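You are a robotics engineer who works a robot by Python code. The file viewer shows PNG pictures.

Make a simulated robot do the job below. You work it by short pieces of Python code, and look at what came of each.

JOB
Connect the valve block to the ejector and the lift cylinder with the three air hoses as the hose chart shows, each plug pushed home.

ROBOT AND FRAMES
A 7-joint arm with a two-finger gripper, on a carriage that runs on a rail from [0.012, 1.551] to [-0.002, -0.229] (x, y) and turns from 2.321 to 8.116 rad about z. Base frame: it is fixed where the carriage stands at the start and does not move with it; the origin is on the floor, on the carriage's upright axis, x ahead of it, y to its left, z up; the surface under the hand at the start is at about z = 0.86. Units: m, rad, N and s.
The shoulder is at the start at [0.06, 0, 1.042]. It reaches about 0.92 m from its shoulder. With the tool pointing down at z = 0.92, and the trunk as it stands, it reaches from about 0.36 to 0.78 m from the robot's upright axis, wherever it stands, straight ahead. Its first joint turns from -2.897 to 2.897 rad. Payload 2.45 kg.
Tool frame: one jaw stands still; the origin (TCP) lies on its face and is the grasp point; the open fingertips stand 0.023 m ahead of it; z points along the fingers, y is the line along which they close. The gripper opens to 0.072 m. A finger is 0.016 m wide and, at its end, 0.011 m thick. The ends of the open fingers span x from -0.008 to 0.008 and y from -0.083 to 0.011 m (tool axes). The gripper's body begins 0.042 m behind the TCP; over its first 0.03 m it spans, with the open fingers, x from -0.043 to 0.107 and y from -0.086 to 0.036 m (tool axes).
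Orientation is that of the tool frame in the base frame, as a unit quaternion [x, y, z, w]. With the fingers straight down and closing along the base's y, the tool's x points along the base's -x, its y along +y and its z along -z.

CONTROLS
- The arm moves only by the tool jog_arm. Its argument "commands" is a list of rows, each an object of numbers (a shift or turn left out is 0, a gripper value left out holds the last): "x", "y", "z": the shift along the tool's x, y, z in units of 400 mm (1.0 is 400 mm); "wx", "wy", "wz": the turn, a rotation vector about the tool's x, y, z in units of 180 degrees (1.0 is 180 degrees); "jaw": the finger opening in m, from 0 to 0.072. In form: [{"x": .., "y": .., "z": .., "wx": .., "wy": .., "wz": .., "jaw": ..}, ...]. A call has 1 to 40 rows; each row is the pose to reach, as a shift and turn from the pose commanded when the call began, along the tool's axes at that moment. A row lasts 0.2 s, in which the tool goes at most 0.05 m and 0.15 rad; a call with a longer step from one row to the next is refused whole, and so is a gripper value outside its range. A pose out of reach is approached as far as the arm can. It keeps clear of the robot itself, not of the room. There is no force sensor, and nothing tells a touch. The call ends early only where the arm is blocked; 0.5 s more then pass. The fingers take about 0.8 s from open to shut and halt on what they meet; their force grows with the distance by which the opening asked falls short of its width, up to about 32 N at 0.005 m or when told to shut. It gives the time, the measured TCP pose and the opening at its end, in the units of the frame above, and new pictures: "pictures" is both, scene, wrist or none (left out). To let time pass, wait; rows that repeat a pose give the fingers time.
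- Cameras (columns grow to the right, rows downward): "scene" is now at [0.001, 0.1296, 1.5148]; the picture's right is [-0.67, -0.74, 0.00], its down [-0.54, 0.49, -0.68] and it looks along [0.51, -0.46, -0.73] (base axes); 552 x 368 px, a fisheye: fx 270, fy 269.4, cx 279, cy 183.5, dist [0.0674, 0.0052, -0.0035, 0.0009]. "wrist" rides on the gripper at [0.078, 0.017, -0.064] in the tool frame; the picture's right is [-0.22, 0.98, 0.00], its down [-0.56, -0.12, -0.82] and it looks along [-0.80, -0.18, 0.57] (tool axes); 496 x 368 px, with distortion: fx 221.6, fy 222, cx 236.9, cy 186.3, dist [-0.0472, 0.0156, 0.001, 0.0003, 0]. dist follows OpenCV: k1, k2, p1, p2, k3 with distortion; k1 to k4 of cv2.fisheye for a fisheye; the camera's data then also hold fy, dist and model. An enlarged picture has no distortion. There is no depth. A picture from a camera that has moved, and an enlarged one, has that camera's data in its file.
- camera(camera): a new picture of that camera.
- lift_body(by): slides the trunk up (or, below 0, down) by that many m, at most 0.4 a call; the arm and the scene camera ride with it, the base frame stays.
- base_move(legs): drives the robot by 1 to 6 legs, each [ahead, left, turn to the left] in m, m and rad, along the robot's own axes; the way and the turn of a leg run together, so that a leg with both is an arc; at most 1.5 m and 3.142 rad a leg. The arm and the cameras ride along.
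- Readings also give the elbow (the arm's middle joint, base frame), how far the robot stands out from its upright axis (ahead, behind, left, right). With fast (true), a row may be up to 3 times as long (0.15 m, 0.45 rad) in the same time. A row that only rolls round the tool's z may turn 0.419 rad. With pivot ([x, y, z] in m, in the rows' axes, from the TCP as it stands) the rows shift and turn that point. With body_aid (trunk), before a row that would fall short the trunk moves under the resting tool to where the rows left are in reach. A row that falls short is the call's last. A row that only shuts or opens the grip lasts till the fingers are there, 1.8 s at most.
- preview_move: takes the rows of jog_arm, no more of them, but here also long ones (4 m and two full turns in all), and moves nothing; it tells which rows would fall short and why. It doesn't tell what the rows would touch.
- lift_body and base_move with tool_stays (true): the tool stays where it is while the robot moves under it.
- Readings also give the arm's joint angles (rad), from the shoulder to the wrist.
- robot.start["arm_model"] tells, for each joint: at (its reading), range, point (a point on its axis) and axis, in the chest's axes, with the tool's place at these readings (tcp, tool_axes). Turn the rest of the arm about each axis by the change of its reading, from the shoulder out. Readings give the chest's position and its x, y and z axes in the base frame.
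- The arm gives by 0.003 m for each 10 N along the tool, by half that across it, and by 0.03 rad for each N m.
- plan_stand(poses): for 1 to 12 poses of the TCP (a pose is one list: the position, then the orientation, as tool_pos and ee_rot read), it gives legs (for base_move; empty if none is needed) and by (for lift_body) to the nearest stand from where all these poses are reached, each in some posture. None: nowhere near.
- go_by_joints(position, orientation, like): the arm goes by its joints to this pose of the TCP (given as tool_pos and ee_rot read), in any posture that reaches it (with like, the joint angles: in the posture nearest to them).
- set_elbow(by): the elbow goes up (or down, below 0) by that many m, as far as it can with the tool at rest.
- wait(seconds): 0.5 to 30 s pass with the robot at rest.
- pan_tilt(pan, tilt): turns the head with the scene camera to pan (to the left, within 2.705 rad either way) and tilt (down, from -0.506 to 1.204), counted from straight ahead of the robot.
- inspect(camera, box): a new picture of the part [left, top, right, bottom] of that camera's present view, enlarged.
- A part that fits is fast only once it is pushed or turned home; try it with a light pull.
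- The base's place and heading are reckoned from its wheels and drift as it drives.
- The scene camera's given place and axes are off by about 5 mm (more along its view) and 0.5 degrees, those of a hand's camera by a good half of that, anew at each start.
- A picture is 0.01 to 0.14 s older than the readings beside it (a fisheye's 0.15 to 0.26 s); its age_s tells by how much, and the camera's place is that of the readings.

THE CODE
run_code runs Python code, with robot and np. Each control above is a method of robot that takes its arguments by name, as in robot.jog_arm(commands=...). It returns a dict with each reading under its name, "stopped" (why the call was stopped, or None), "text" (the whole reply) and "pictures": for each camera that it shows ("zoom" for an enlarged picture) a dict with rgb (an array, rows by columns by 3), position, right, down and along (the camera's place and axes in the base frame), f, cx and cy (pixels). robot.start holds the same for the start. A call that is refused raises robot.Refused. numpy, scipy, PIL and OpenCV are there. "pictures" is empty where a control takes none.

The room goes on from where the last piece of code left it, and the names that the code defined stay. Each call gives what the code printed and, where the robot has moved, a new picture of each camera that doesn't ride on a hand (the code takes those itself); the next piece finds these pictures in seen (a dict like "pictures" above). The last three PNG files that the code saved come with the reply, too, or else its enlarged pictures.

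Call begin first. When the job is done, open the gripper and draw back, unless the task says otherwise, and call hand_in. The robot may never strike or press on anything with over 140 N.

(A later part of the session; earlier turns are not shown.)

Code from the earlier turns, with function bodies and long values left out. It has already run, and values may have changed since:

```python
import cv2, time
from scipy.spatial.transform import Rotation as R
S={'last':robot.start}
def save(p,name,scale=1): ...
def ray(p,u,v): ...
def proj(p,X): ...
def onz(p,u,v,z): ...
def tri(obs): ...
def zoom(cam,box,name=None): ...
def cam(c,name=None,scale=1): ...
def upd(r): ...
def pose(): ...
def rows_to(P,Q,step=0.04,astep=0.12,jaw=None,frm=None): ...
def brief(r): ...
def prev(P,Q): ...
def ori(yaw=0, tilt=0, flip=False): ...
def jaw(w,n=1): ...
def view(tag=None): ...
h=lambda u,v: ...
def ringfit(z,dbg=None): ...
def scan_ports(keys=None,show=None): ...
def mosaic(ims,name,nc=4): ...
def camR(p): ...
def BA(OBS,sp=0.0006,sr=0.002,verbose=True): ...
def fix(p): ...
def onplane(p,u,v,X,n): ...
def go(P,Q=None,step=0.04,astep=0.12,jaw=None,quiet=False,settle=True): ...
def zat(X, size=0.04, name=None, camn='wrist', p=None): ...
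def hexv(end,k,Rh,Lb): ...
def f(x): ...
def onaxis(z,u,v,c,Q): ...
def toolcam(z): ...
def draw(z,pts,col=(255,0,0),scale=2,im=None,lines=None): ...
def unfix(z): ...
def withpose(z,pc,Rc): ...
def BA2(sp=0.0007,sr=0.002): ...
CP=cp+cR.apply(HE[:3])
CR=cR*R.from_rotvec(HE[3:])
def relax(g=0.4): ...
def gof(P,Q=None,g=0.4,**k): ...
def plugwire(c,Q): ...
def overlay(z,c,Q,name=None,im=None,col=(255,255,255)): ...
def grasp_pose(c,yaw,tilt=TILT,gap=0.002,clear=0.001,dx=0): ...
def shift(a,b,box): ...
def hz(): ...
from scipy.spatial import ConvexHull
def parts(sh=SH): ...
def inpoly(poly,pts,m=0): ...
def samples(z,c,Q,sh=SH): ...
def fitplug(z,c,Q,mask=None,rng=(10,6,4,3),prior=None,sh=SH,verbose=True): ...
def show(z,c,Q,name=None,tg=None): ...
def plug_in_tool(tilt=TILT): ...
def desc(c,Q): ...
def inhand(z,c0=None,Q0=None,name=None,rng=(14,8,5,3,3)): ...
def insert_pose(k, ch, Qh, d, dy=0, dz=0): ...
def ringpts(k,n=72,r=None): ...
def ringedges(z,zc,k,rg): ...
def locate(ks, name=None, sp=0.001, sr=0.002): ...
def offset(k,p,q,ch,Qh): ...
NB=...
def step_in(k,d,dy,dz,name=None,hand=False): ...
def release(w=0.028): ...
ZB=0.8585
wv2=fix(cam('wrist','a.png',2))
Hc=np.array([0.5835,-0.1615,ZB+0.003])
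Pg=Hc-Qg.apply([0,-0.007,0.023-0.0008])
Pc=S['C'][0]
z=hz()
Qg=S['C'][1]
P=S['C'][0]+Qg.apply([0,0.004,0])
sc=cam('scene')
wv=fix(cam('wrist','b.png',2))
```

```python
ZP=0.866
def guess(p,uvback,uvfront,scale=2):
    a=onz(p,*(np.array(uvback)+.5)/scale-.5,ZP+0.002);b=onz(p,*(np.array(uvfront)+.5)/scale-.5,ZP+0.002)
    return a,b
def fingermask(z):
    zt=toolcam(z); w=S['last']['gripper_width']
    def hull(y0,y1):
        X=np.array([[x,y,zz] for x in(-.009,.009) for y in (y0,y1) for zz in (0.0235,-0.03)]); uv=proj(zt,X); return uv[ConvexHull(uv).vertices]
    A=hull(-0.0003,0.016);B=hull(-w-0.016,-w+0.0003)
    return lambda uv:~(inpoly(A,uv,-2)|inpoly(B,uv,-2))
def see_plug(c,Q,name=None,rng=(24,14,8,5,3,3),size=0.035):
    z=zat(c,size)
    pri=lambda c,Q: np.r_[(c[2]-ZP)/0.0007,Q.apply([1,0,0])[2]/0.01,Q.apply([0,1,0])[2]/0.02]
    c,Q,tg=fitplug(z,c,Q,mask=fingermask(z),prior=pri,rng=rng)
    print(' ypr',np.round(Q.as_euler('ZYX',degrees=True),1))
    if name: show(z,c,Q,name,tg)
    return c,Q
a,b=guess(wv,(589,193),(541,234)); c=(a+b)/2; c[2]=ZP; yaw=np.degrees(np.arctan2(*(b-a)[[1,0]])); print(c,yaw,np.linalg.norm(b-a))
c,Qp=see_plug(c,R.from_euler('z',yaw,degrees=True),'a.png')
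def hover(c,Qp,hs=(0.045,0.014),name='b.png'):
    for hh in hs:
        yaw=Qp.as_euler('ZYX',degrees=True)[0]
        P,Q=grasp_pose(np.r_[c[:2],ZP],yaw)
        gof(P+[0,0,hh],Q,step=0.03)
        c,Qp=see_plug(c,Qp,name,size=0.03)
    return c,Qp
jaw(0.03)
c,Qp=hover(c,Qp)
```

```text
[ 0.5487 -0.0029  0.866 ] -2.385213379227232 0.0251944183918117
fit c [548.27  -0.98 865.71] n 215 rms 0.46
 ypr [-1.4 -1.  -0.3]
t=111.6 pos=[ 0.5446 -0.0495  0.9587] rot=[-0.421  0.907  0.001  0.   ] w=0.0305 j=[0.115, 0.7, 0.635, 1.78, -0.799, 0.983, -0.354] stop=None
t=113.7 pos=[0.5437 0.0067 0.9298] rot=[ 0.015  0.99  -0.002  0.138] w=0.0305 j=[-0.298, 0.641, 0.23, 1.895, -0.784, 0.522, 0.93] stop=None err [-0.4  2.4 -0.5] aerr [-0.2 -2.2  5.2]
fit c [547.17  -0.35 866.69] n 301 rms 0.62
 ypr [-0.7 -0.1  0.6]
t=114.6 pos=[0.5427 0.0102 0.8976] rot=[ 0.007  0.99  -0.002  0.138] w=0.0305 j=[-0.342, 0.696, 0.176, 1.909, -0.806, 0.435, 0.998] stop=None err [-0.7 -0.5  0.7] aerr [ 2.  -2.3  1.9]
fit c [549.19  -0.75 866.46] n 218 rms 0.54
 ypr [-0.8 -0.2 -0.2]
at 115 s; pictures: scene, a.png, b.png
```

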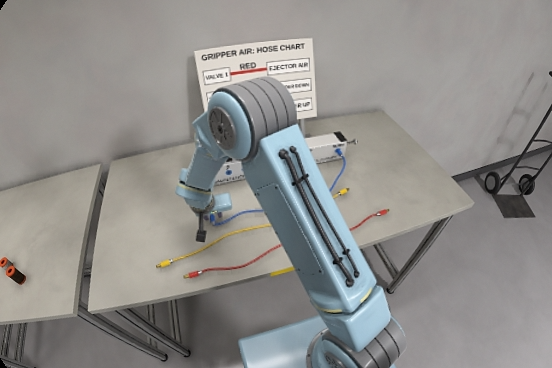

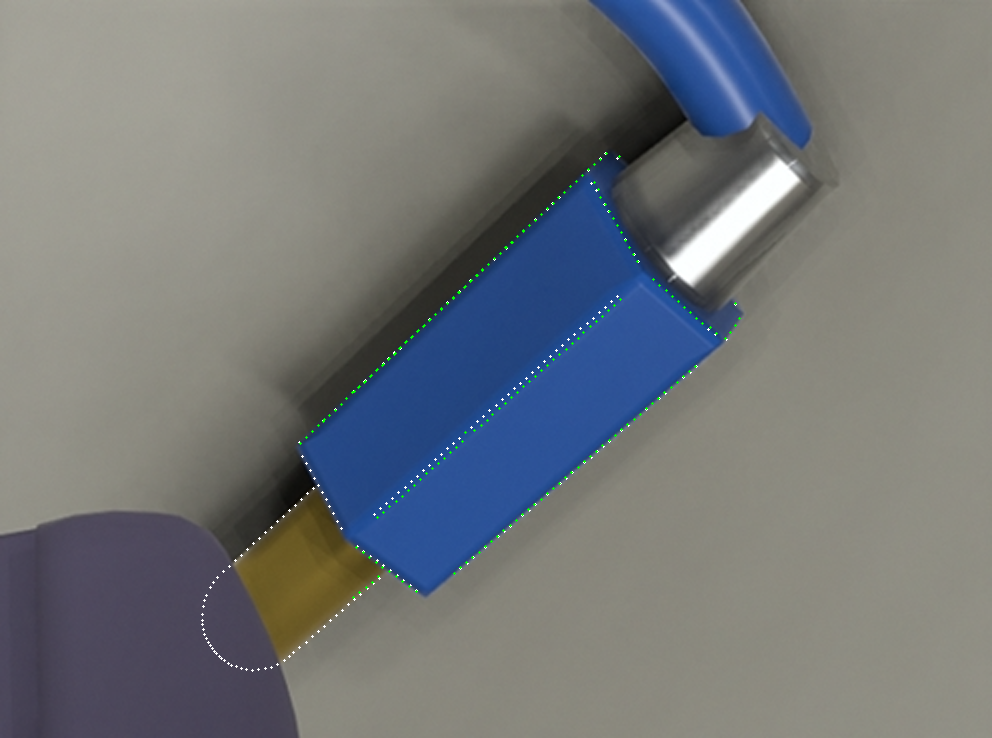

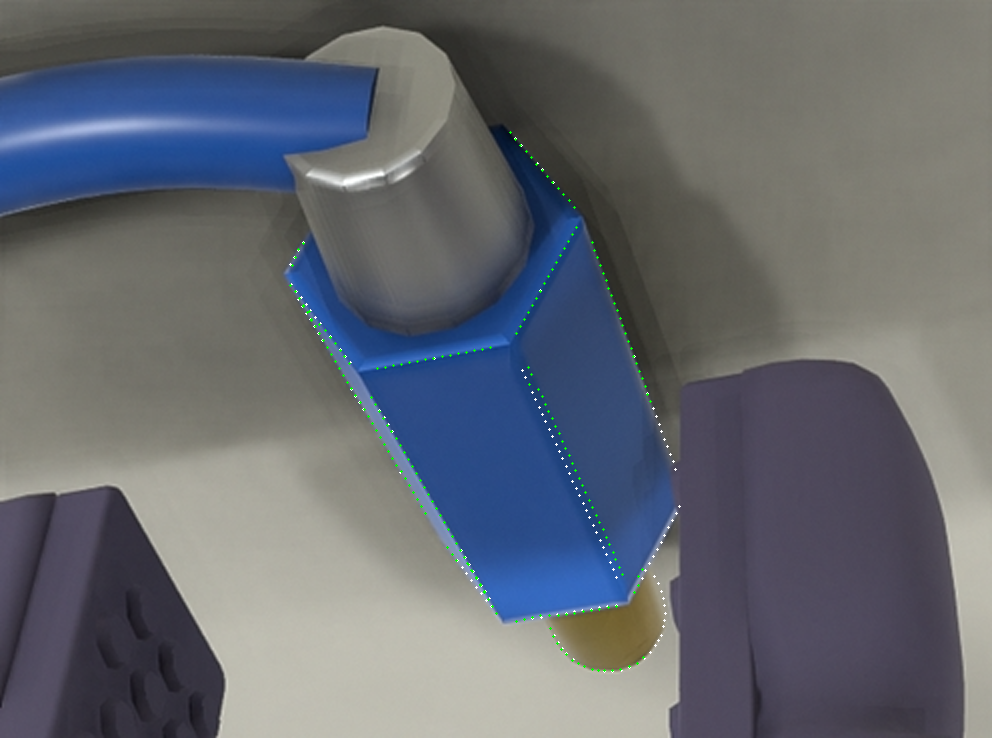

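```python
def rel_plug(c,Qp,name=None,rng=(16,10,5,3,3)):
    # plug pose in the tool frame from a fresh picture
    z=hz(); Rc=R.from_matrix(camR(z)); q=Rc*CR.inv(); p=z['position']-q.apply(CP)
    ct=q.inv().apply(c-p);Qt=q.inv()*Qp; up=q.inv().apply([0,0,1])
    pri=lambda c,Q: np.r_[(Q.apply([1,0,0])@up)/0.01,(Q.apply([0,1,0])@up)/0.02]
    ct,Qt,tg=fitplug(z['tool'],ct,Qt,mask=fingermask(z),prior=pri,rng=rng); desc(ct,Qt)
    if name: show(z['tool'],ct,Qt,name,tg)
    return ct,Qt
def grab(c,Qp,name='a.png'):
    P,Q=S['C']
    yaw=Qp.as_euler('ZYX',degrees=True)[0]
    P,Q=grasp_pose(np.r_[c[:2],ZP],yaw)
    go(P+[0,0,0.004],Q,step=0.005)
    ct,Qt=rel_plug(c,Qp)
    d=Q.apply(ct-np.array([-0.0003,-0.0088,0.0186])); print(' last step',np.round(d*1000,1))
    assert np.linalg.norm(d)<0.008
    P=S['C'][0]+d; go(P,Q,step=0.003)
    ct,Qt=rel_plug(c,Qp)
    jaw(0.019); jaw(0.0,2)
    go(P+[0,0,0.025],Q,step=0.012)
    z=hz(); return inhand(z,name=name)
ch,Qh=grab(c,Qp)
```

```text
t=115.5 pos=[0.5453 0.0097 0.8885] rot=[ 0.007  0.99  -0.002  0.138] w=0.0305 j=[-0.351, 0.716, 0.162, 1.906, -0.812, 0.414, 1.012] stop=None err [-1.2 -0.4 -0.2] aerr [ 2.  -2.3  0.4]
fit c [ 2.08 -9.98 22.48] n 219 rms 0.6
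 centre [ 2.08 -9.98 22.48] tip [-22.39  -9.87  29.32] pitch 15.62 yaw 0.25 roll -0.3
 last step [-1.2 -1.2 -4.4]
t=116.3 pos=[0.5434 0.0075 0.8845] rot=[ 0.007  0.99  -0.002  0.138] w=0.0305 j=[-0.356, 0.721, 0.152, 1.909, -0.813, 0.4, 1.023] stop=None err [-0.5  0.7 -0.6] aerr [ 2.  -2.3  0.4]
fit c [ 0.57 -8.34 18.73] n 192 rms 0.62
 centre [ 0.57 -8.34 18.73] tip [-23.89  -8.2   25.56] pitch 15.6 yaw 0.32 roll -0.4
t=116.9 pos=[0.5434 0.0076 0.8845] rot=[ 0.006  0.991 -0.001  0.137] w=0.0187 j=[-0.356, 0.721, 0.152, 1.911, -0.813, 0.4, 1.023] stop=None
t=117.9 pos=[0.5434 0.0077 0.8845] rot=[ 0.006  0.991 -0.001  0.137] w=0.0142 j=[-0.356, 0.721, 0.152, 1.911, -0.813, 0.4, 1.023] stop=None
t=119.0 pos=[0.5439 0.0085 0.9102] rot=[ 0.006  0.991 -0.001  0.137] w=0.0002 j=[-0.325, 0.674, 0.194, 1.908, -0.792, 0.463, 0.96] stop=None err [-1.  -0.3 -1.3] aerr [ 0.3 -4.5 -1.9]
fit c [ 1.08 -0.1  14.69] n 16 rms 0.31
 centre [ 1.08 -0.1  14.69] tip [-22.67  -0.11  23.69] pitch 20.77 yaw -0.01 roll 9.2
at 119 s; pictures: scene, a.png
```

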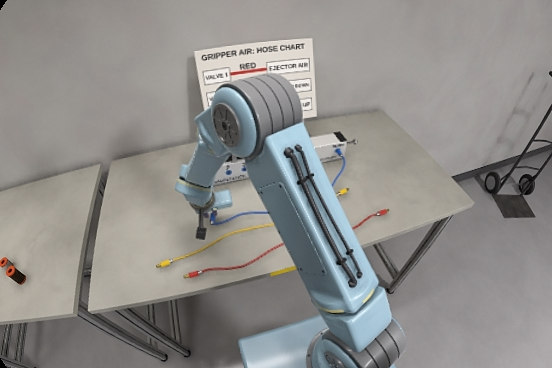

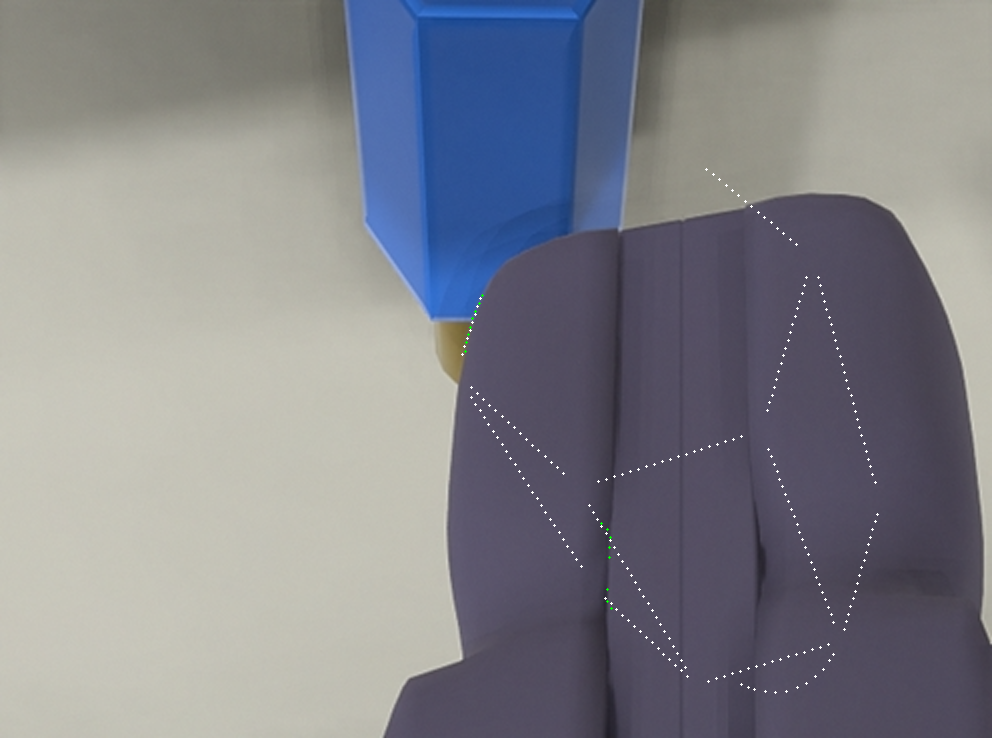

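```python
cam('wrist','c.png',2)
gof(S['C'][0]+[0,0,0.08],S['C'][1])
jaw(0.03)
gof([0.46,0.06,1.27],ori(105,0))
p,q=pose()
sc=cam('scene')
zs=zat(p+[0,0,0.05],0.12,None,'scene',sc)
im=cv2.resize(zs['rgb'],None,fx=2,fy=2,interpolation=cv2.INTER_CUBIC)
for xx in (-0.043,-0.027,0,0.027,0.043,0.107):
    im=draw(zs,p+q.apply([[xx,0.036,-0.042],[xx,0.036,-0.072]]),lines=[(0,1)],im=im)
im=draw(zs,p+q.apply([[0.008,0.011,0.023],[-0.008,0.011,0.023]]),im=im)
save(im,'a.png')
```

```text
t=120.0 pos=[0.5463 0.0059 0.9898] rot=[ 0.007  0.99  -0.002  0.139] w=0.0002 j=[-0.225, 0.546, 0.325, 1.857, -0.737, 0.677, 0.768] stop=None err [-3.4  2.3 -0.9] aerr [ 2.  -0.3  0.4]
t=120.7 pos=[0.5464 0.0059 0.9898] rot=[ 0.007  0.99  -0.002  0.139] w=0.03 j=[-0.227, 0.546, 0.323, 1.857, -0.737, 0.677, 0.768] stop=None
t=124.4 pos=[0.4595 0.0604 1.2697] rot=[ 0.792 -0.61   0.002  0.   ] w=0.03 j=[-0.024, 0.401, 0.887, 1.281, -0.944, 1.946, -1.602] stop=None err [ 0.5 -0.4  0.3] aerr [2.4 3.2 3.6]
at 124 s; pictures: scene, c.png, a.png
```

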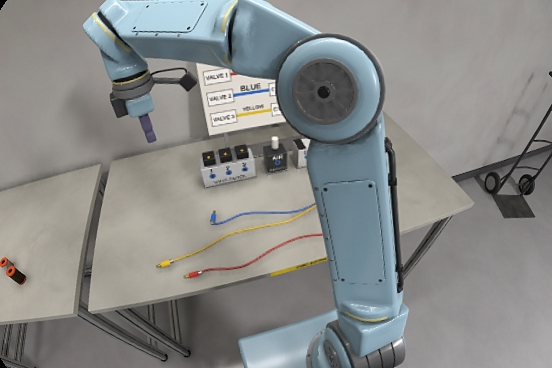

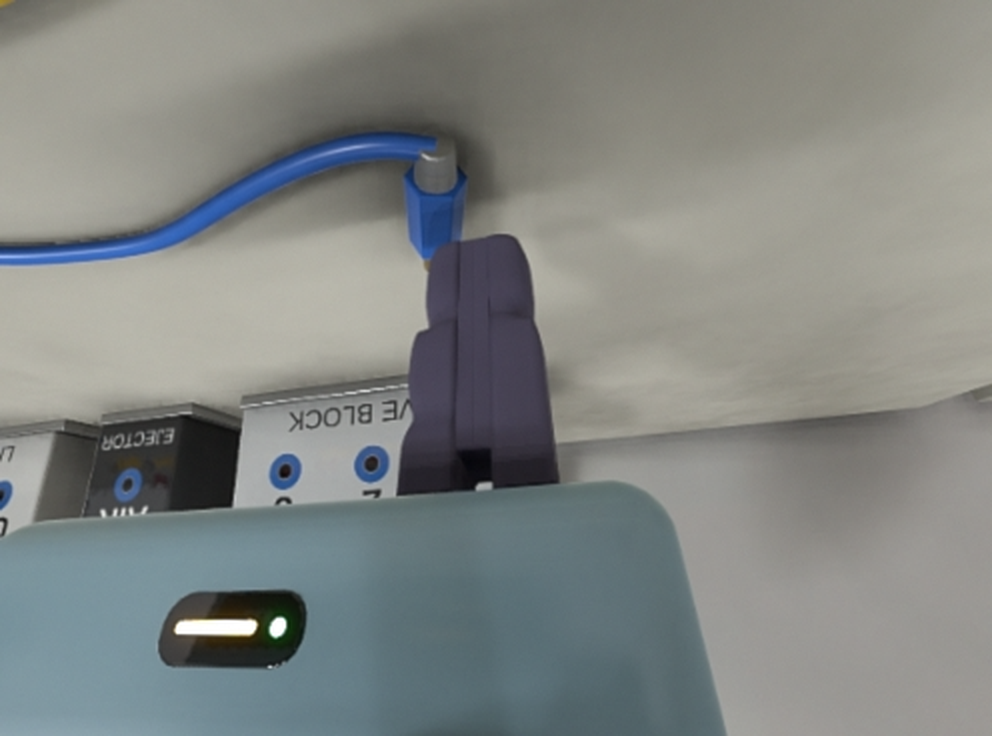

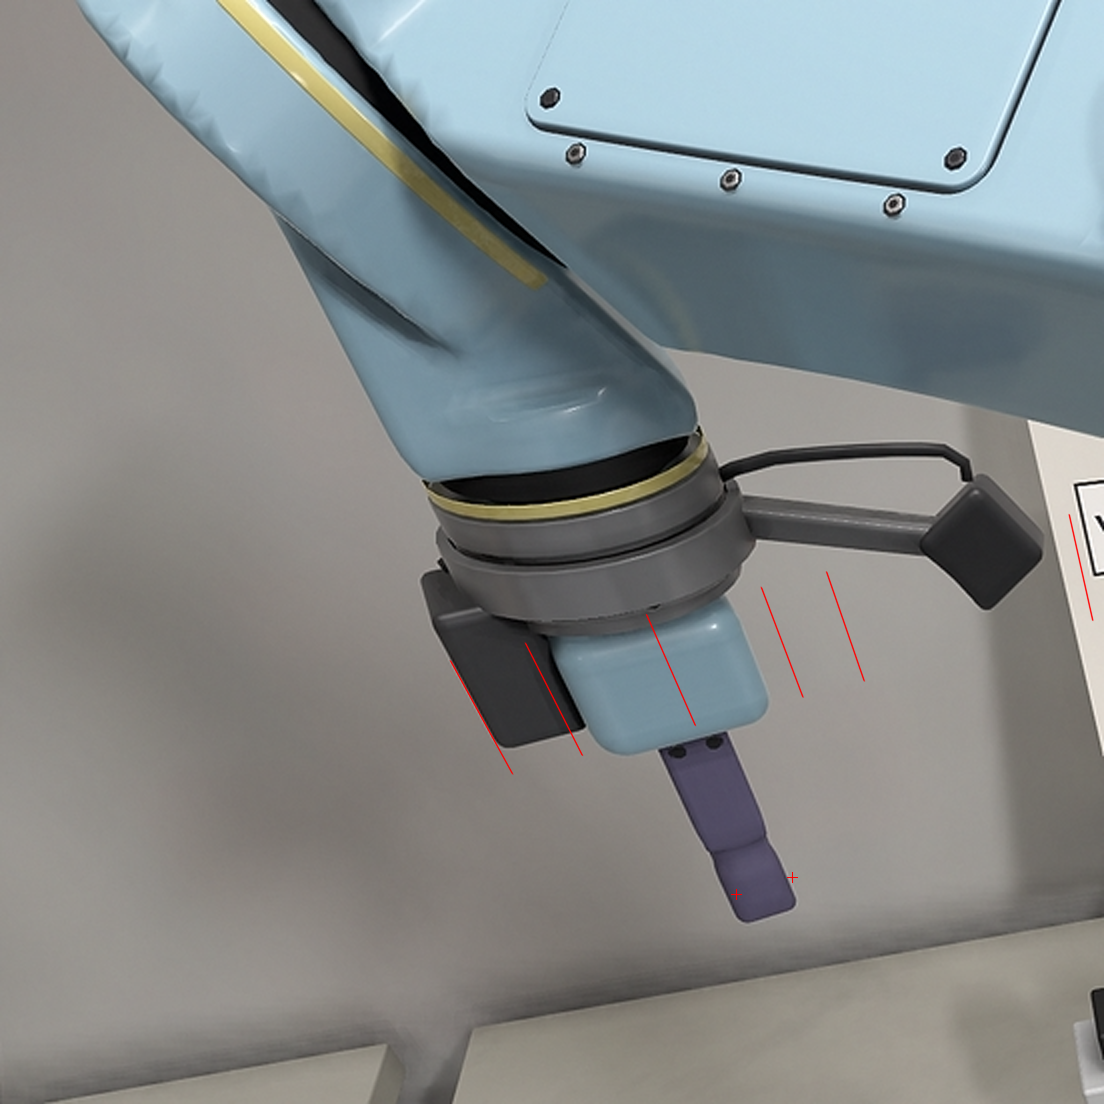

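```python
gof([0.53,0.0,1.05],ori(20,10))
gof([0.54,-0.02,0.95],ori(10,5))
wv=fix(cam('wrist','a.png',2))
```

```text
t=127.4 pos=[0.5288 0.0013 1.0504] rot=[-0.172  0.981  0.015  0.086] w=0.03 j=[-0.037, 0.478, 0.532, 1.796, -0.614, 0.913, 0.157] stop=None err [ 1.2 -1.3 -0.4] aerr [0.  0.4 1.9]
t=128.6 pos=[ 0.5426 -0.017   0.9507] rot=[-0.089  0.995  0.005  0.042] w=0.03 j=[-0.082, 0.653, 0.431, 1.817, -0.651, 0.789, 0.377] stop=None err [-2.6 -3.  -0.7] aerr [-2.  -3.1 -4. ]
at 129 s; pictures: scene, a.png
```

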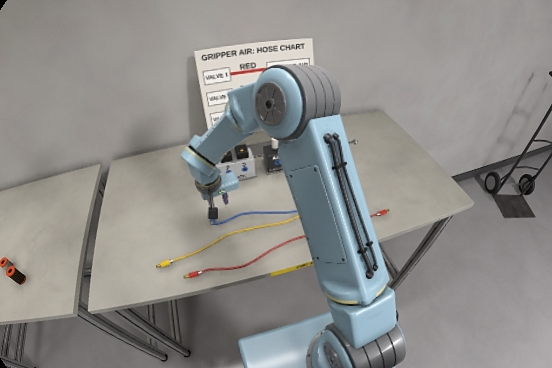

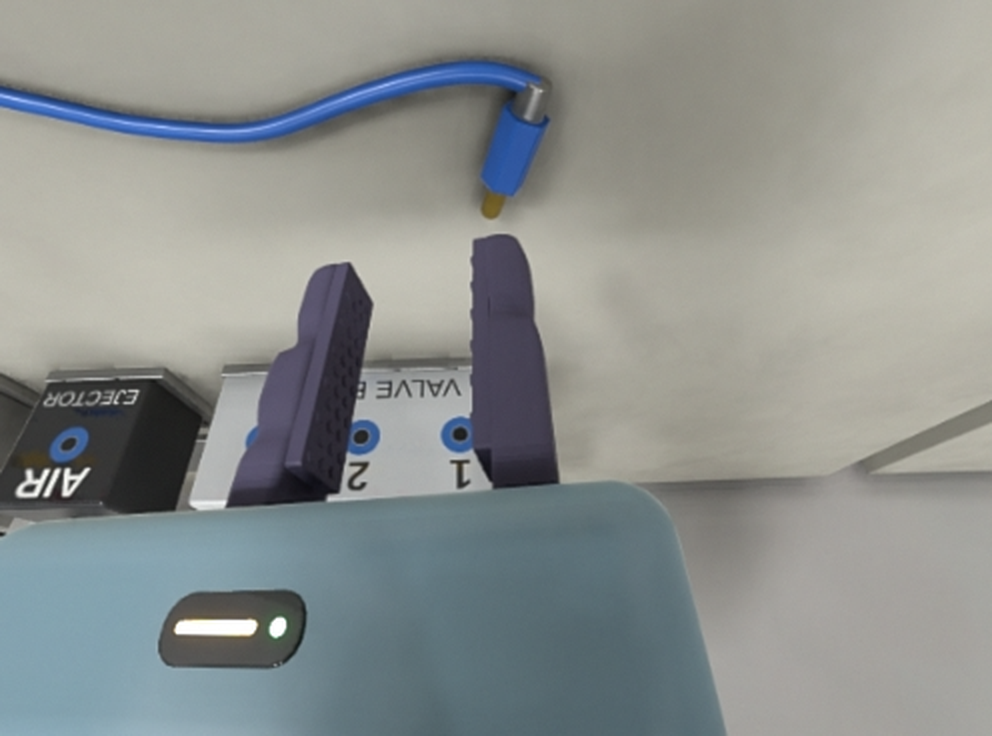

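```python
TILT=14
grasp_pose.__defaults__=(TILT,0.002,0.001,0); plug_in_tool.__defaults__=(TILT,)
a,b=guess(wv,(528,115),(500,184)); c=(a+b)/2; c[2]=ZP; yaw=np.degrees(np.arctan2(*(b-a)[[1,0]])); print(c,yaw,np.linalg.norm(b-a))
c,Qp=see_plug(c,R.from_euler('z',yaw,degrees=True))
c,Qp=hover(c,Qp)
def lower(c,Qp,tx=-0.0012,tz=0.0170):
    yaw=Qp.as_euler('ZYX',degrees=True)[0]
    P,Q=grasp_pose(np.r_[c[:2],ZP],yaw)
    go(P+[0,0,0.004],Q,step=0.005)
    ct,Qt=rel_plug(c,Qp)
    d=Q.apply(ct-np.array([tx,-0.0086,tz])); print(' last step',np.round(d*1000,1))
    assert np.linalg.norm(d)<0.009
    P=S['C'][0]+d; go(P,Q,step=0.003)
    return rel_plug(c,Qp)
ct,Qt=lower(c,Qp)
jaw(0.019); jaw(0.0,2)
z=hz(); ch,Qh=inhand(z,ct+[0,0.001,0],Qt,name='a.png')
```

```text
[ 0.5507 -0.0032  0.866 ] -18.61905138392712 0.026209830932490394
fit c [551.5   -2.83 865.86] n 264 rms 0.53
 ypr [-17.8  -1.8  -0.9]
t=129.9 pos=[0.5497 0.0085 0.9283] rot=[ 0.151  0.981 -0.018  0.122] w=0.03 j=[-0.391, 0.658, 0.122, 1.838, -0.667, 0.611, 1.058] stop=None err [ 0.5 -0.4  1. ] aerr [-0.6  3.2 -5.2]
fit c [551.75  -3.45 865.84] n 289 rms 0.61
 ypr [-17.   -0.2   0.4]
t=130.7 pos=[0.5495 0.0072 0.8993] rot=[ 0.147  0.981 -0.018  0.122] w=0.03 j=[-0.412, 0.71, 0.091, 1.848, -0.675, 0.534, 1.107] stop=None err [ 0.8  0.2 -1. ] aerr [0.4 3.1 1.2]
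fit c [551.74  -4.02 866.76] n 215 rms 0.52
 ypr [-17.   -0.2   0. ]
t=131.7 pos=[0.5498 0.0068 0.8868] rot=[ 0.147  0.981 -0.018  0.122] w=0.03 j=[-0.396, 0.737, 0.11, 1.85, -0.73, 0.515, 1.164] stop=None err [0.5 0.1 1.5] aerr [0.4 3.1 0.6]
fit c [-0.12 -9.11 22.03] n 203 rms 0.55
 centre [-0.12 -9.11 22.03] tip [-24.76  -9.1   28.18] pitch 14.02 yaw 0.03 roll -0.1
 last step [ 0.  -0.5 -5.1]
t=132.4 pos=[0.5483 0.0058 0.8852] rot=[ 0.147  0.981 -0.018  0.122] w=0.03 j=[-0.398, 0.742, 0.105, 1.854, -0.73, 0.504, 1.171] stop=None err [ 2.   0.5 -2.1] aerr [0.4 3.1 0.6]
fit c [-0.71 -8.63 18.87] n 193 rms 0.52
 centre [-0.71 -8.63 18.87] tip [-25.33  -9.65  25.04] pitch 14.06 yaw -2.32 roll -0.1
t=133.0 pos=[0.5482 0.0057 0.8852] rot=[ 0.147  0.982 -0.018  0.121] w=0.0193 j=[-0.394, 0.742, 0.108, 1.852, -0.728, 0.508, 1.164] stop=None
t=134.0 pos=[0.548  0.0055 0.8852] rot=[ 0.147  0.981 -0.018  0.122] w=0.0144 j=[-0.396, 0.742, 0.106, 1.854, -0.73, 0.506, 1.168] stop=None
fit c [-0.65 -7.42 18.55] n 189 rms 0.59
 centre [-0.65 -7.42 18.55] tip [-25.35  -7.09  24.43] pitch 13.38 yaw 0.76 roll -1.2
at 134 s; pictures: scene, b.png, a.png
```

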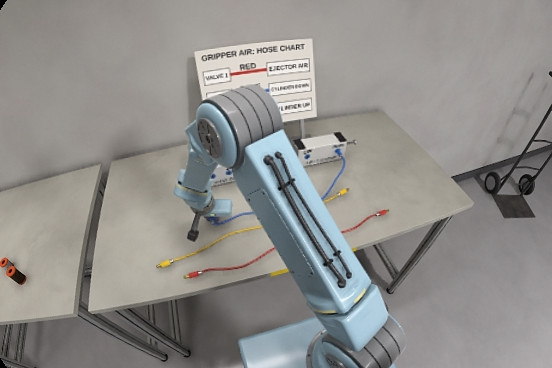

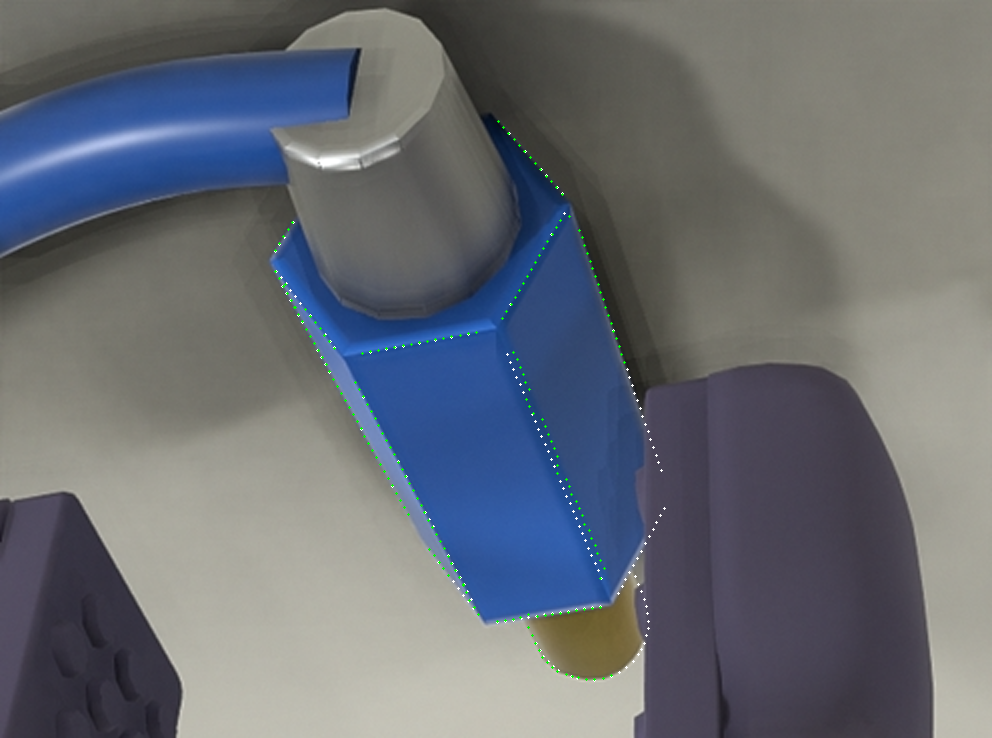

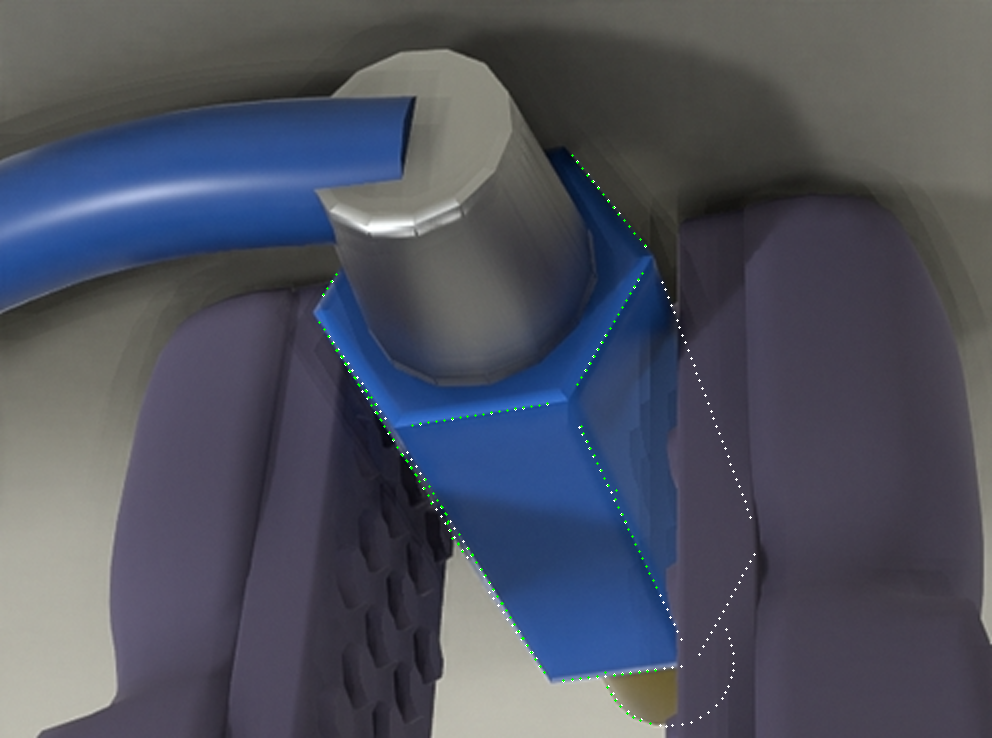

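```python
def lift(ch,Qh,hs=(0.004,0.008,0.015,0.03)):
    P,Q=S['C']; ims=[]
    for hh in hs:
        go(P+[0,0,hh],Q,step=0.004)
        z=hz(); ims.append(z['rgb'])
        if S['last']['gripper_width']<0.01: print('LOST'); break
        ch,Qh=inhand(z,ch,Qh,rng=(8,5,3,3))
    mosaic(ims,'a.png',2)
    return ch,Qh
ch,Qh=lift(ch,Qh)
```

```text
t=134.7 pos=[0.5504 0.0048 0.8881] rot=[ 0.145  0.982 -0.018  0.122] w=0.0144 j=[-0.394, 0.738, 0.11, 1.85, -0.726, 0.513, 1.161] stop=None err [-0.1  1.5 -1. ] aerr [ 0.8  2.7 -3.6]
fit c [-0.61 -7.42 18.52] n 189 rms 0.62
 centre [-0.61 -7.42 18.52] tip [-25.32  -7.08  24.41] pitch 13.4 yaw 0.75 roll -1.3
t=135.4 pos=[0.5497 0.0054 0.8912] rot=[ 0.145  0.982 -0.018  0.122] w=0.0144 j=[-0.391, 0.73, 0.115, 1.85, -0.724, 0.525, 1.15] stop=None err [ 0.6  0.9 -0.1] aerr [ 0.8  2.7 -3.6]
fit c [-0.69 -7.44 18.59] n 189 rms 0.61
 centre [-0.69 -7.44 18.59] tip [-25.4   -7.12  24.45] pitch 13.35 yaw 0.71 roll -1.2
t=136.1 pos=[0.5505 0.0063 0.8977] rot=[ 0.147  0.981 -0.018  0.121] w=0.0144 j=[-0.384, 0.719, 0.124, 1.845, -0.719, 0.543, 1.133] stop=None err [-0.2  0.   0.4] aerr [0.1 1.1 0.7]
fit c [-0.72 -7.45 18.62] n 189 rms 0.57
 centre [-0.72 -7.45 18.62] tip [-25.43  -7.15  24.49] pitch 13.35 yaw 0.69 roll -1.2
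t=137.4 pos=[0.549  0.0048 0.9115] rot=[ 0.147  0.981 -0.018  0.121] w=0.0144 j=[-0.374, 0.689, 0.138, 1.847, -0.71, 0.574, 1.105] stop=None err [1.3 1.5 1.6] aerr [0.1 1.1 0.7]
fit c [-0.77 -7.47 18.69] n 189 rms 0.58
 centre [-0.77 -7.47 18.69] tip [-25.48  -7.21  24.56] pitch 13.37 yaw 0.6 roll -1.1
at 137 s; pictures: scene, a.png
```

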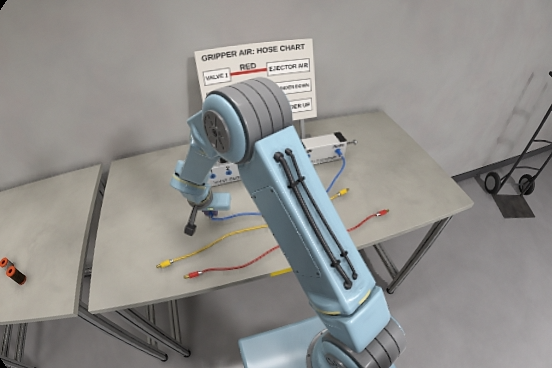

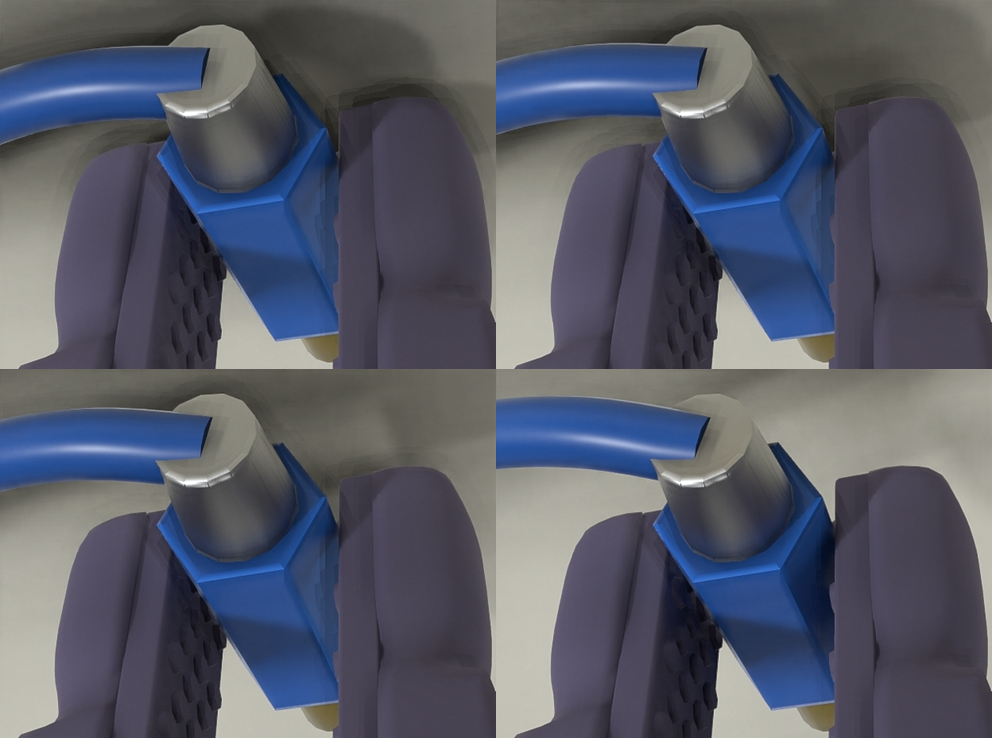

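```python
def approach(k,name='a.png'):
    global ch,Qh
    P,Q=insert_pose(k,ch,Qh,0.045)
    gof(P,Q,step=0.012,astep=0.06)
    assert S['last']['gripper_width']>0.01,'lost'
    z=hz(); ch,Qh=inhand(z,ch,Qh,rng=(8,5,3,3))
    P,Q=insert_pose(k,ch,Qh,0.028); gof(P,Q,step=0.008)
    P,Q=insert_pose(k,ch,Qh,0.022); go(P,Q,step=0.004)
    p_,q_=locate(NB[k],name); return offset(k,p_,q_,ch,Qh)
o=approach('v2'); cam('wrist','b.png',2);
```

```text
t=139.9 pos=[ 0.6252 -0.0766  0.9286] rot=[ 0.002  0.993 -0.001  0.116] w=0.0144 j=[-0.031, 0.749, 0.328, 1.688, -0.712, 0.658, 0.524] stop=None err [1.1 0.1 1.2] aerr [ 1.5 -0.8 -2.6]
fit c [-0.71 -7.53 18.82] n 189 rms 0.65
 centre [-0.71 -7.53 18.82] tip [-25.37  -7.4   24.91] pitch 13.87 yaw 0.29 roll -1.0
t=141.1 pos=[ 0.6424 -0.0762  0.9294] rot=[0.003 0.993 0.002 0.122] w=0.0144 j=[-0.028, 0.775, 0.332, 1.628, -0.709, 0.681, 0.494] stop=None err [ 0.7 -0.3  0.5] aerr [-4.7  2.4 -1.4]
t=142.0 pos=[ 0.6482 -0.0762  0.9307] rot=[ 0.003  0.993 -0.003  0.12 ] w=0.0144 j=[-0.031, 0.787, 0.33, 1.599, -0.714, 0.709, 0.476] stop=None err [ 0.9 -0.3 -0.8] aerr [ 5.2 -1.6 -0.1]
 locate [('v1', 72), ('v2', 20), ('v3', 50)] corr [ 0.5  0.3 -0.2 -1.8 -2.9 -2.6] sd [0.07 0.08 0.08]
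 v2: shoulder gap 22.1  tip dy -0.24 dz 0.24  axis yaw 0.13 pitch 0.12
at 142 s; pictures: scene, a.png, b.png
```

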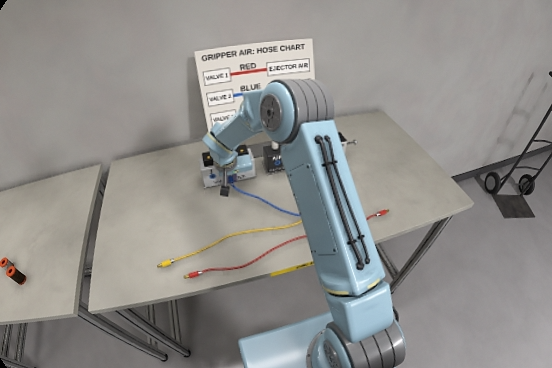

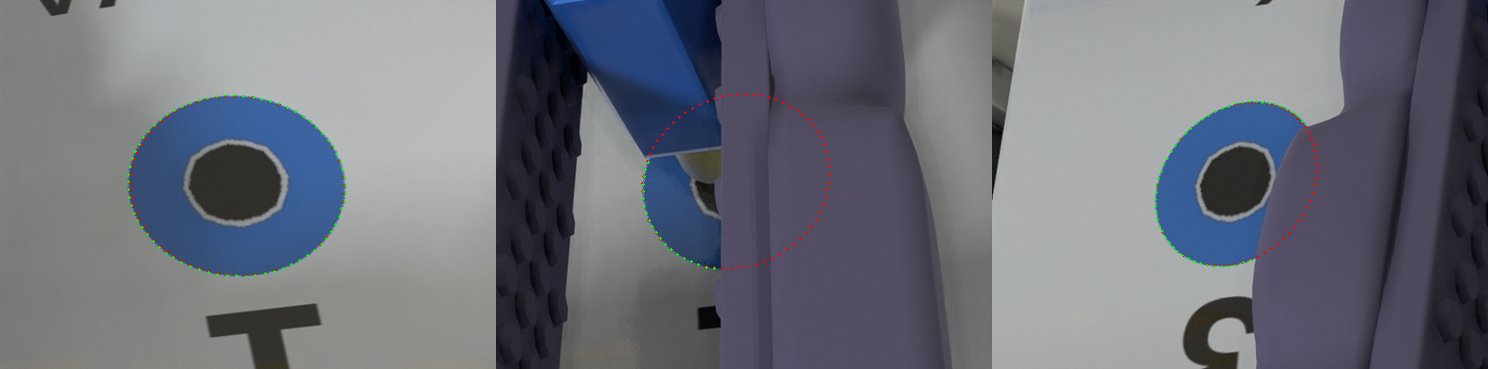

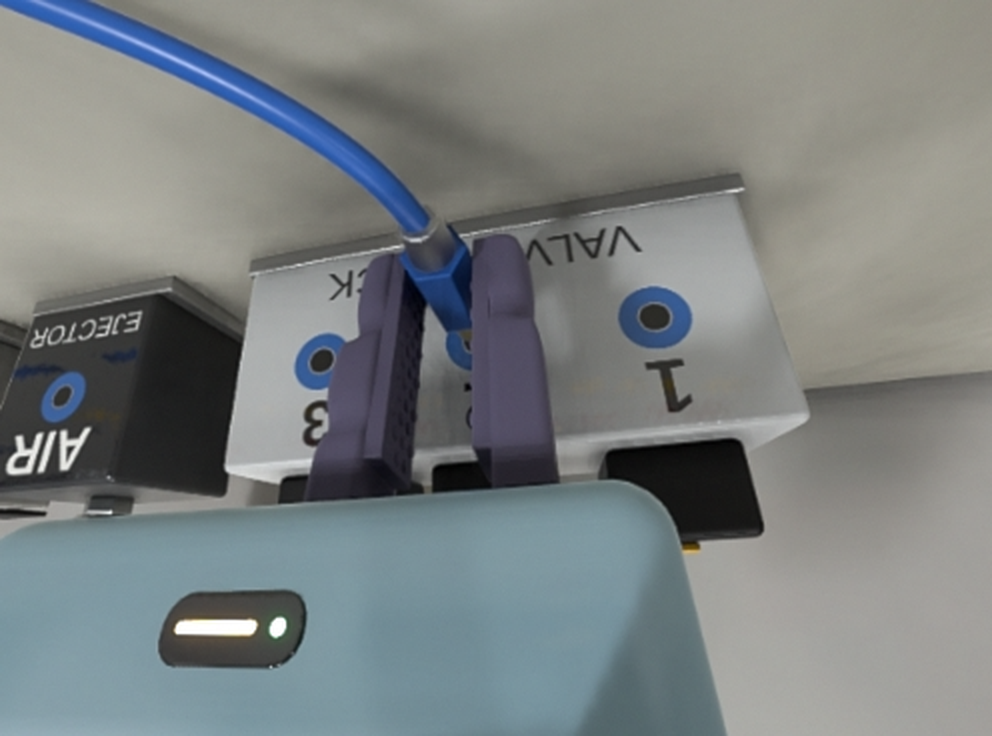

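```python
def insert(k,o):
    dy=0.0002-o[1];dz=0.0002-o[2]
    for it in range(3):
        o=step_in(k,0.0185,dy,dz)
        if max(abs(o[1]-0.0002),abs(o[2]-0.0002))<0.0006: break
        dy+=0.8*(0.0002-o[1]);dz+=0.8*(0.0002-o[2])
    else:
        print('not aligned'); return None
    ims=[]; last=None
    for d in [0.011,0.005,0.0,-0.003,-0.005,-0.007,-0.0085]:
        o=step_in(k,d,dy,dz,'a.png',True); ims.append(S['hz']['rgb'])
        if d==0.011 and o[0]>0.0142: print('not entering'); break
        if S['last']['gripper_width']<0.0135: print('grip changed'); break
        if last is not None and o[0]<0.0006 and last-o[0]<0.0005: print('HOME'); S['dydz']=(dy,dz); mosaic(ims,'b.png',3); return True
        if o[0]-d>0.0085: print('hard'); break
        last=o[0]
    S['dydz']=(dy,dz); mosaic(ims,'b.png',3); return False
def tug(k):
    dy,dz=S['dydz']
    for d in [-0.001,0.0025,-0.002,-0.0003]: o=step_in(k,d,dy,dz,None,d>0)
    return o
ok=insert('v2',o)
if ok: tug('v2')
```

```text
t=142.8 pos=[ 0.6519 -0.0766  0.9296] rot=[ 0.003  0.993 -0.003  0.121] w=0.0144 j=[-0.031, 0.794, 0.33, 1.581, -0.714, 0.717, 0.466] stop=None err [0.7 0.5 0.2] aerr [ 5.2  0.4 -0.1]
 locate [('v1', 72), ('v2', 22), ('v3', 58)] corr [ 1.1  0.8 -0.2 -1.2 -3.4 -1.7] sd [0.06 0.07 0.07]
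 v2: shoulder gap 18.1  tip dy 0.16 dz 0.17  axis yaw 0.15 pitch 0.22
t=144.2 pos=[ 0.6597 -0.0769  0.9292] rot=[ 0.005  0.993 -0.004  0.119] w=0.0144 j=[-0.031, 0.81, 0.332, 1.55, -0.712, 0.738, 0.45] stop=None err [0.4 0.7 0.6] aerr [ 6.7 -3.6  4.1]
 locate [('v1', 72), ('v2', 23), ('v3', 72)] corr [-0.2  0.8 -0.6 -0.5 -4.1 -0.8] sd [0.06 0.06 0.06]
fit c [-0.64 -7.52 18.75] n 189 rms 0.68
 centre [-0.64 -7.52 18.75] tip [-25.29  -7.44  24.85] pitch 13.9 yaw 0.17 roll -1.0
 v2: shoulder gap 11.5  tip dy -0.03 dz -0.64  axis yaw -0.07 pitch 0.10
t=144.9 pos=[ 0.6646 -0.0759  0.9294] rot=[ 0.005  0.993 -0.003  0.116] w=0.0144 j=[-0.03, 0.822, 0.335, 1.524, -0.71, 0.761, 0.429] stop=None err [ 1.5 -0.3  0.4] aerr [ 4.7 -9.5  3.8]
 locate [('v1', 72), ('v2', 24), ('v3', 72)] corr [ 0.6  0.1 -0.5 -1.7 -4.8 -1.5] sd [0.05 0.05 0.05]
fit c [-0.57 -7.42 18.45] n 186 rms 0.66
 centre [-0.57 -7.42 18.45] tip [-25.28  -7.25  24.29] pitch 13.31 yaw 0.38 roll -1.3
 v2: shoulder gap 6.8  tip dy 0.18 dz -0.05  axis yaw 0.08 pitch 0.28
t=145.6 pos=[ 0.6677 -0.0766  0.9299] rot=[ 0.006  0.993 -0.003  0.116] w=0.0144 j=[-0.031, 0.831, 0.335, 1.504, -0.709, 0.778, 0.419] stop=None err [ 3.4  0.4 -0.1] aerr [ 4.5 -9.5  5.8]
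 locate [('v1', 72), ('v2', 18), ('v3', 72)] corr [ 0.4  0.4 -0.3 -1.7 -4.3 -2.1] sd [0.05 0.05 0.04]
fit c [-0.24 -7.35 18.12] n 185 rms 0.69
 centre [-0.24 -7.35 18.12] tip [-24.94  -7.22  24.02] pitch 13.44 yaw 0.29 roll -1.8
 v2: shoulder gap 4.2  tip dy 0.24 dz 0.10  axis yaw -0.15 pitch 0.07
t=146.3 pos=[ 0.6698 -0.0757  0.9293] rot=[ 0.006  0.993 -0.003  0.116] w=0.0144 j=[-0.03, 0.836, 0.337, 1.494, -0.71, 0.782, 0.412] stop=None err [ 4.3 -0.6  0.5] aerr [ 4.5 -9.5  5.8]
 locate [('v1', 72), ('v2', 5), ('v3', 72)] corr [ 0.6 -0.5  0.2 -2.2 -4.5 -1.5] sd [0.06 0.07 0.04]
fit c [-0.32 -7.37 18.22] n 181 rms 0.68
 centre [-0.32 -7.37 18.22] tip [-25.02  -7.26  24.14] pitch 13.46 yaw 0.25 roll -1.8
 v2: shoulder gap 1.4  tip dy 0.21 dz 0.01  axis yaw -0.15 pitch 0.08
t=146.8 pos=[ 0.6717 -0.0776  0.9279] rot=[ 0.006  0.993 -0.003  0.116] w=0.0144 j=[-0.031, 0.84, 0.337, 1.485, -0.71, 0.789, 0.408] stop=None err [4.4 1.3 1.9] aerr [ 4.5 -9.5  5.8]
 locate [('v1', 72), ('v2', 1), ('v3', 72)] corr [ 0.9  1.3  0.4 -1.1 -4.5 -1.5] sd [0.06 0.08 0.04]
fit c [-0.49 -7.42 18.41] n 183 rms 0.68
 centre [-0.49 -7.42 18.41] tip [-25.2   -7.31  24.31] pitch 13.42 yaw 0.24 roll -1.5
 v2: shoulder gap -0.5  tip dy 0.12 dz -0.11  axis yaw -0.16 pitch 0.08
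t=147.3 pos=[ 0.6718 -0.0775  0.928 ] rot=[ 0.007  0.994 -0.004  0.113] w=0.0144 j=[-0.031, 0.843, 0.337, 1.48, -0.709, 0.796, 0.403] stop=None err [6.3 1.2 1.8] aerr [  6.2 -15.7   8. ]
 locate [('v1', 72), ('v2', 2), ('v3', 72)] corr [ 0.9  0.3  0.6 -1.7 -4.9 -1.8] sd [0.06 0.08 0.04]
fit c [-0.48 -7.43 18.41] n 184 rms 0.69
 centre [-0.48 -7.43 18.41] tip [-25.18  -7.34  24.32] pitch 13.45 yaw 0.21 roll -1.5
 v2: shoulder gap -0.5  tip dy 0.13 dz -0.19  axis yaw -0.35 pitch -0.19
HOME
t=148.0 pos=[ 0.6716 -0.0776  0.9277] rot=[ 0.005  0.993 -0.004  0.118] w=0.0144 j=[-0.033, 0.834, 0.333, 1.496, -0.71, 0.773, 0.415] stop=None err [0.5 1.4 2.1] aerr [ 6.7 -5.5  4.1]
 locate [('v1', 72), ('v2', 2), ('v3', 72)] corr [-0.4  0.7  1.  -1.4 -4.6 -1.8] sd [0.06 0.08 0.04]
 v2: shoulder gap -0.9  tip dy 0.08 dz -0.68  axis yaw -0.10 pitch -0.06
t=148.7 pos=[ 0.6714 -0.0778  0.9275] rot=[ 0.003  0.993 -0.002  0.122] w=0.0144 j=[-0.033, 0.831, 0.332, 1.504, -0.71, 0.759, 0.422] stop=None err [-2.8  1.6  2.3] aerr [ 3.3  2.4 -0.4]
 locate [('v1', 72), ('v2', 1), ('v3', 72)] corr [ 0.9  1.   0.7 -1.7 -4.7 -1. ] sd [0.06 0.08 0.04]
fit c [-0.5  -7.41 18.4 ] n 183 rms 0.66
 centre [-0.5  -7.41 18.4 ] tip [-25.21  -7.31  24.28] pitch 13.37 yaw 0.22 roll -1.5
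 v2: shoulder gap -0.5  tip dy 0.14 dz -0.04  axis yaw 0.16 pitch 0.87
t=149.4 pos=[ 0.6716 -0.0776  0.9278] rot=[ 0.005  0.993 -0.003  0.118] w=0.0144 j=[-0.031, 0.836, 0.333, 1.492, -0.709, 0.777, 0.412] stop=None err [1.5 1.4 2. ] aerr [ 4.7 -5.5  3.8]
 locate [('v1', 72), ('v2', 0), ('v3', 72)] corr [ 0.1  1.7  0.8 -1.8 -4.2 -0.5] sd [0.06 0.08 0.04]
 v2: shoulder gap -0.9  tip dy 0.04 dz -0.62  axis yaw 0.00 pitch -0.12
t=149.9 pos=[ 0.6716 -0.0776  0.9277] rot=[ 0.005  0.993 -0.003  0.119] w=0.0144 j=[-0.033, 0.834, 0.332, 1.497, -0.709, 0.771, 0.415] stop=None err [-0.2  1.4  2.1] aerr [ 4.7 -3.5  3.8]
 locate [('v1', 72), ('v2', 2), ('v3', 72)] corr [ 0.5  0.9  0.4 -1.2 -4.8 -1.6] sd [0.06 0.08 0.04]
 v2: shoulder gap -0.8  tip dy 0.06 dz -0.63  axis yaw 0.01 pitch -0.01
at 150 s; pictures: scene, a.png, b.png
```

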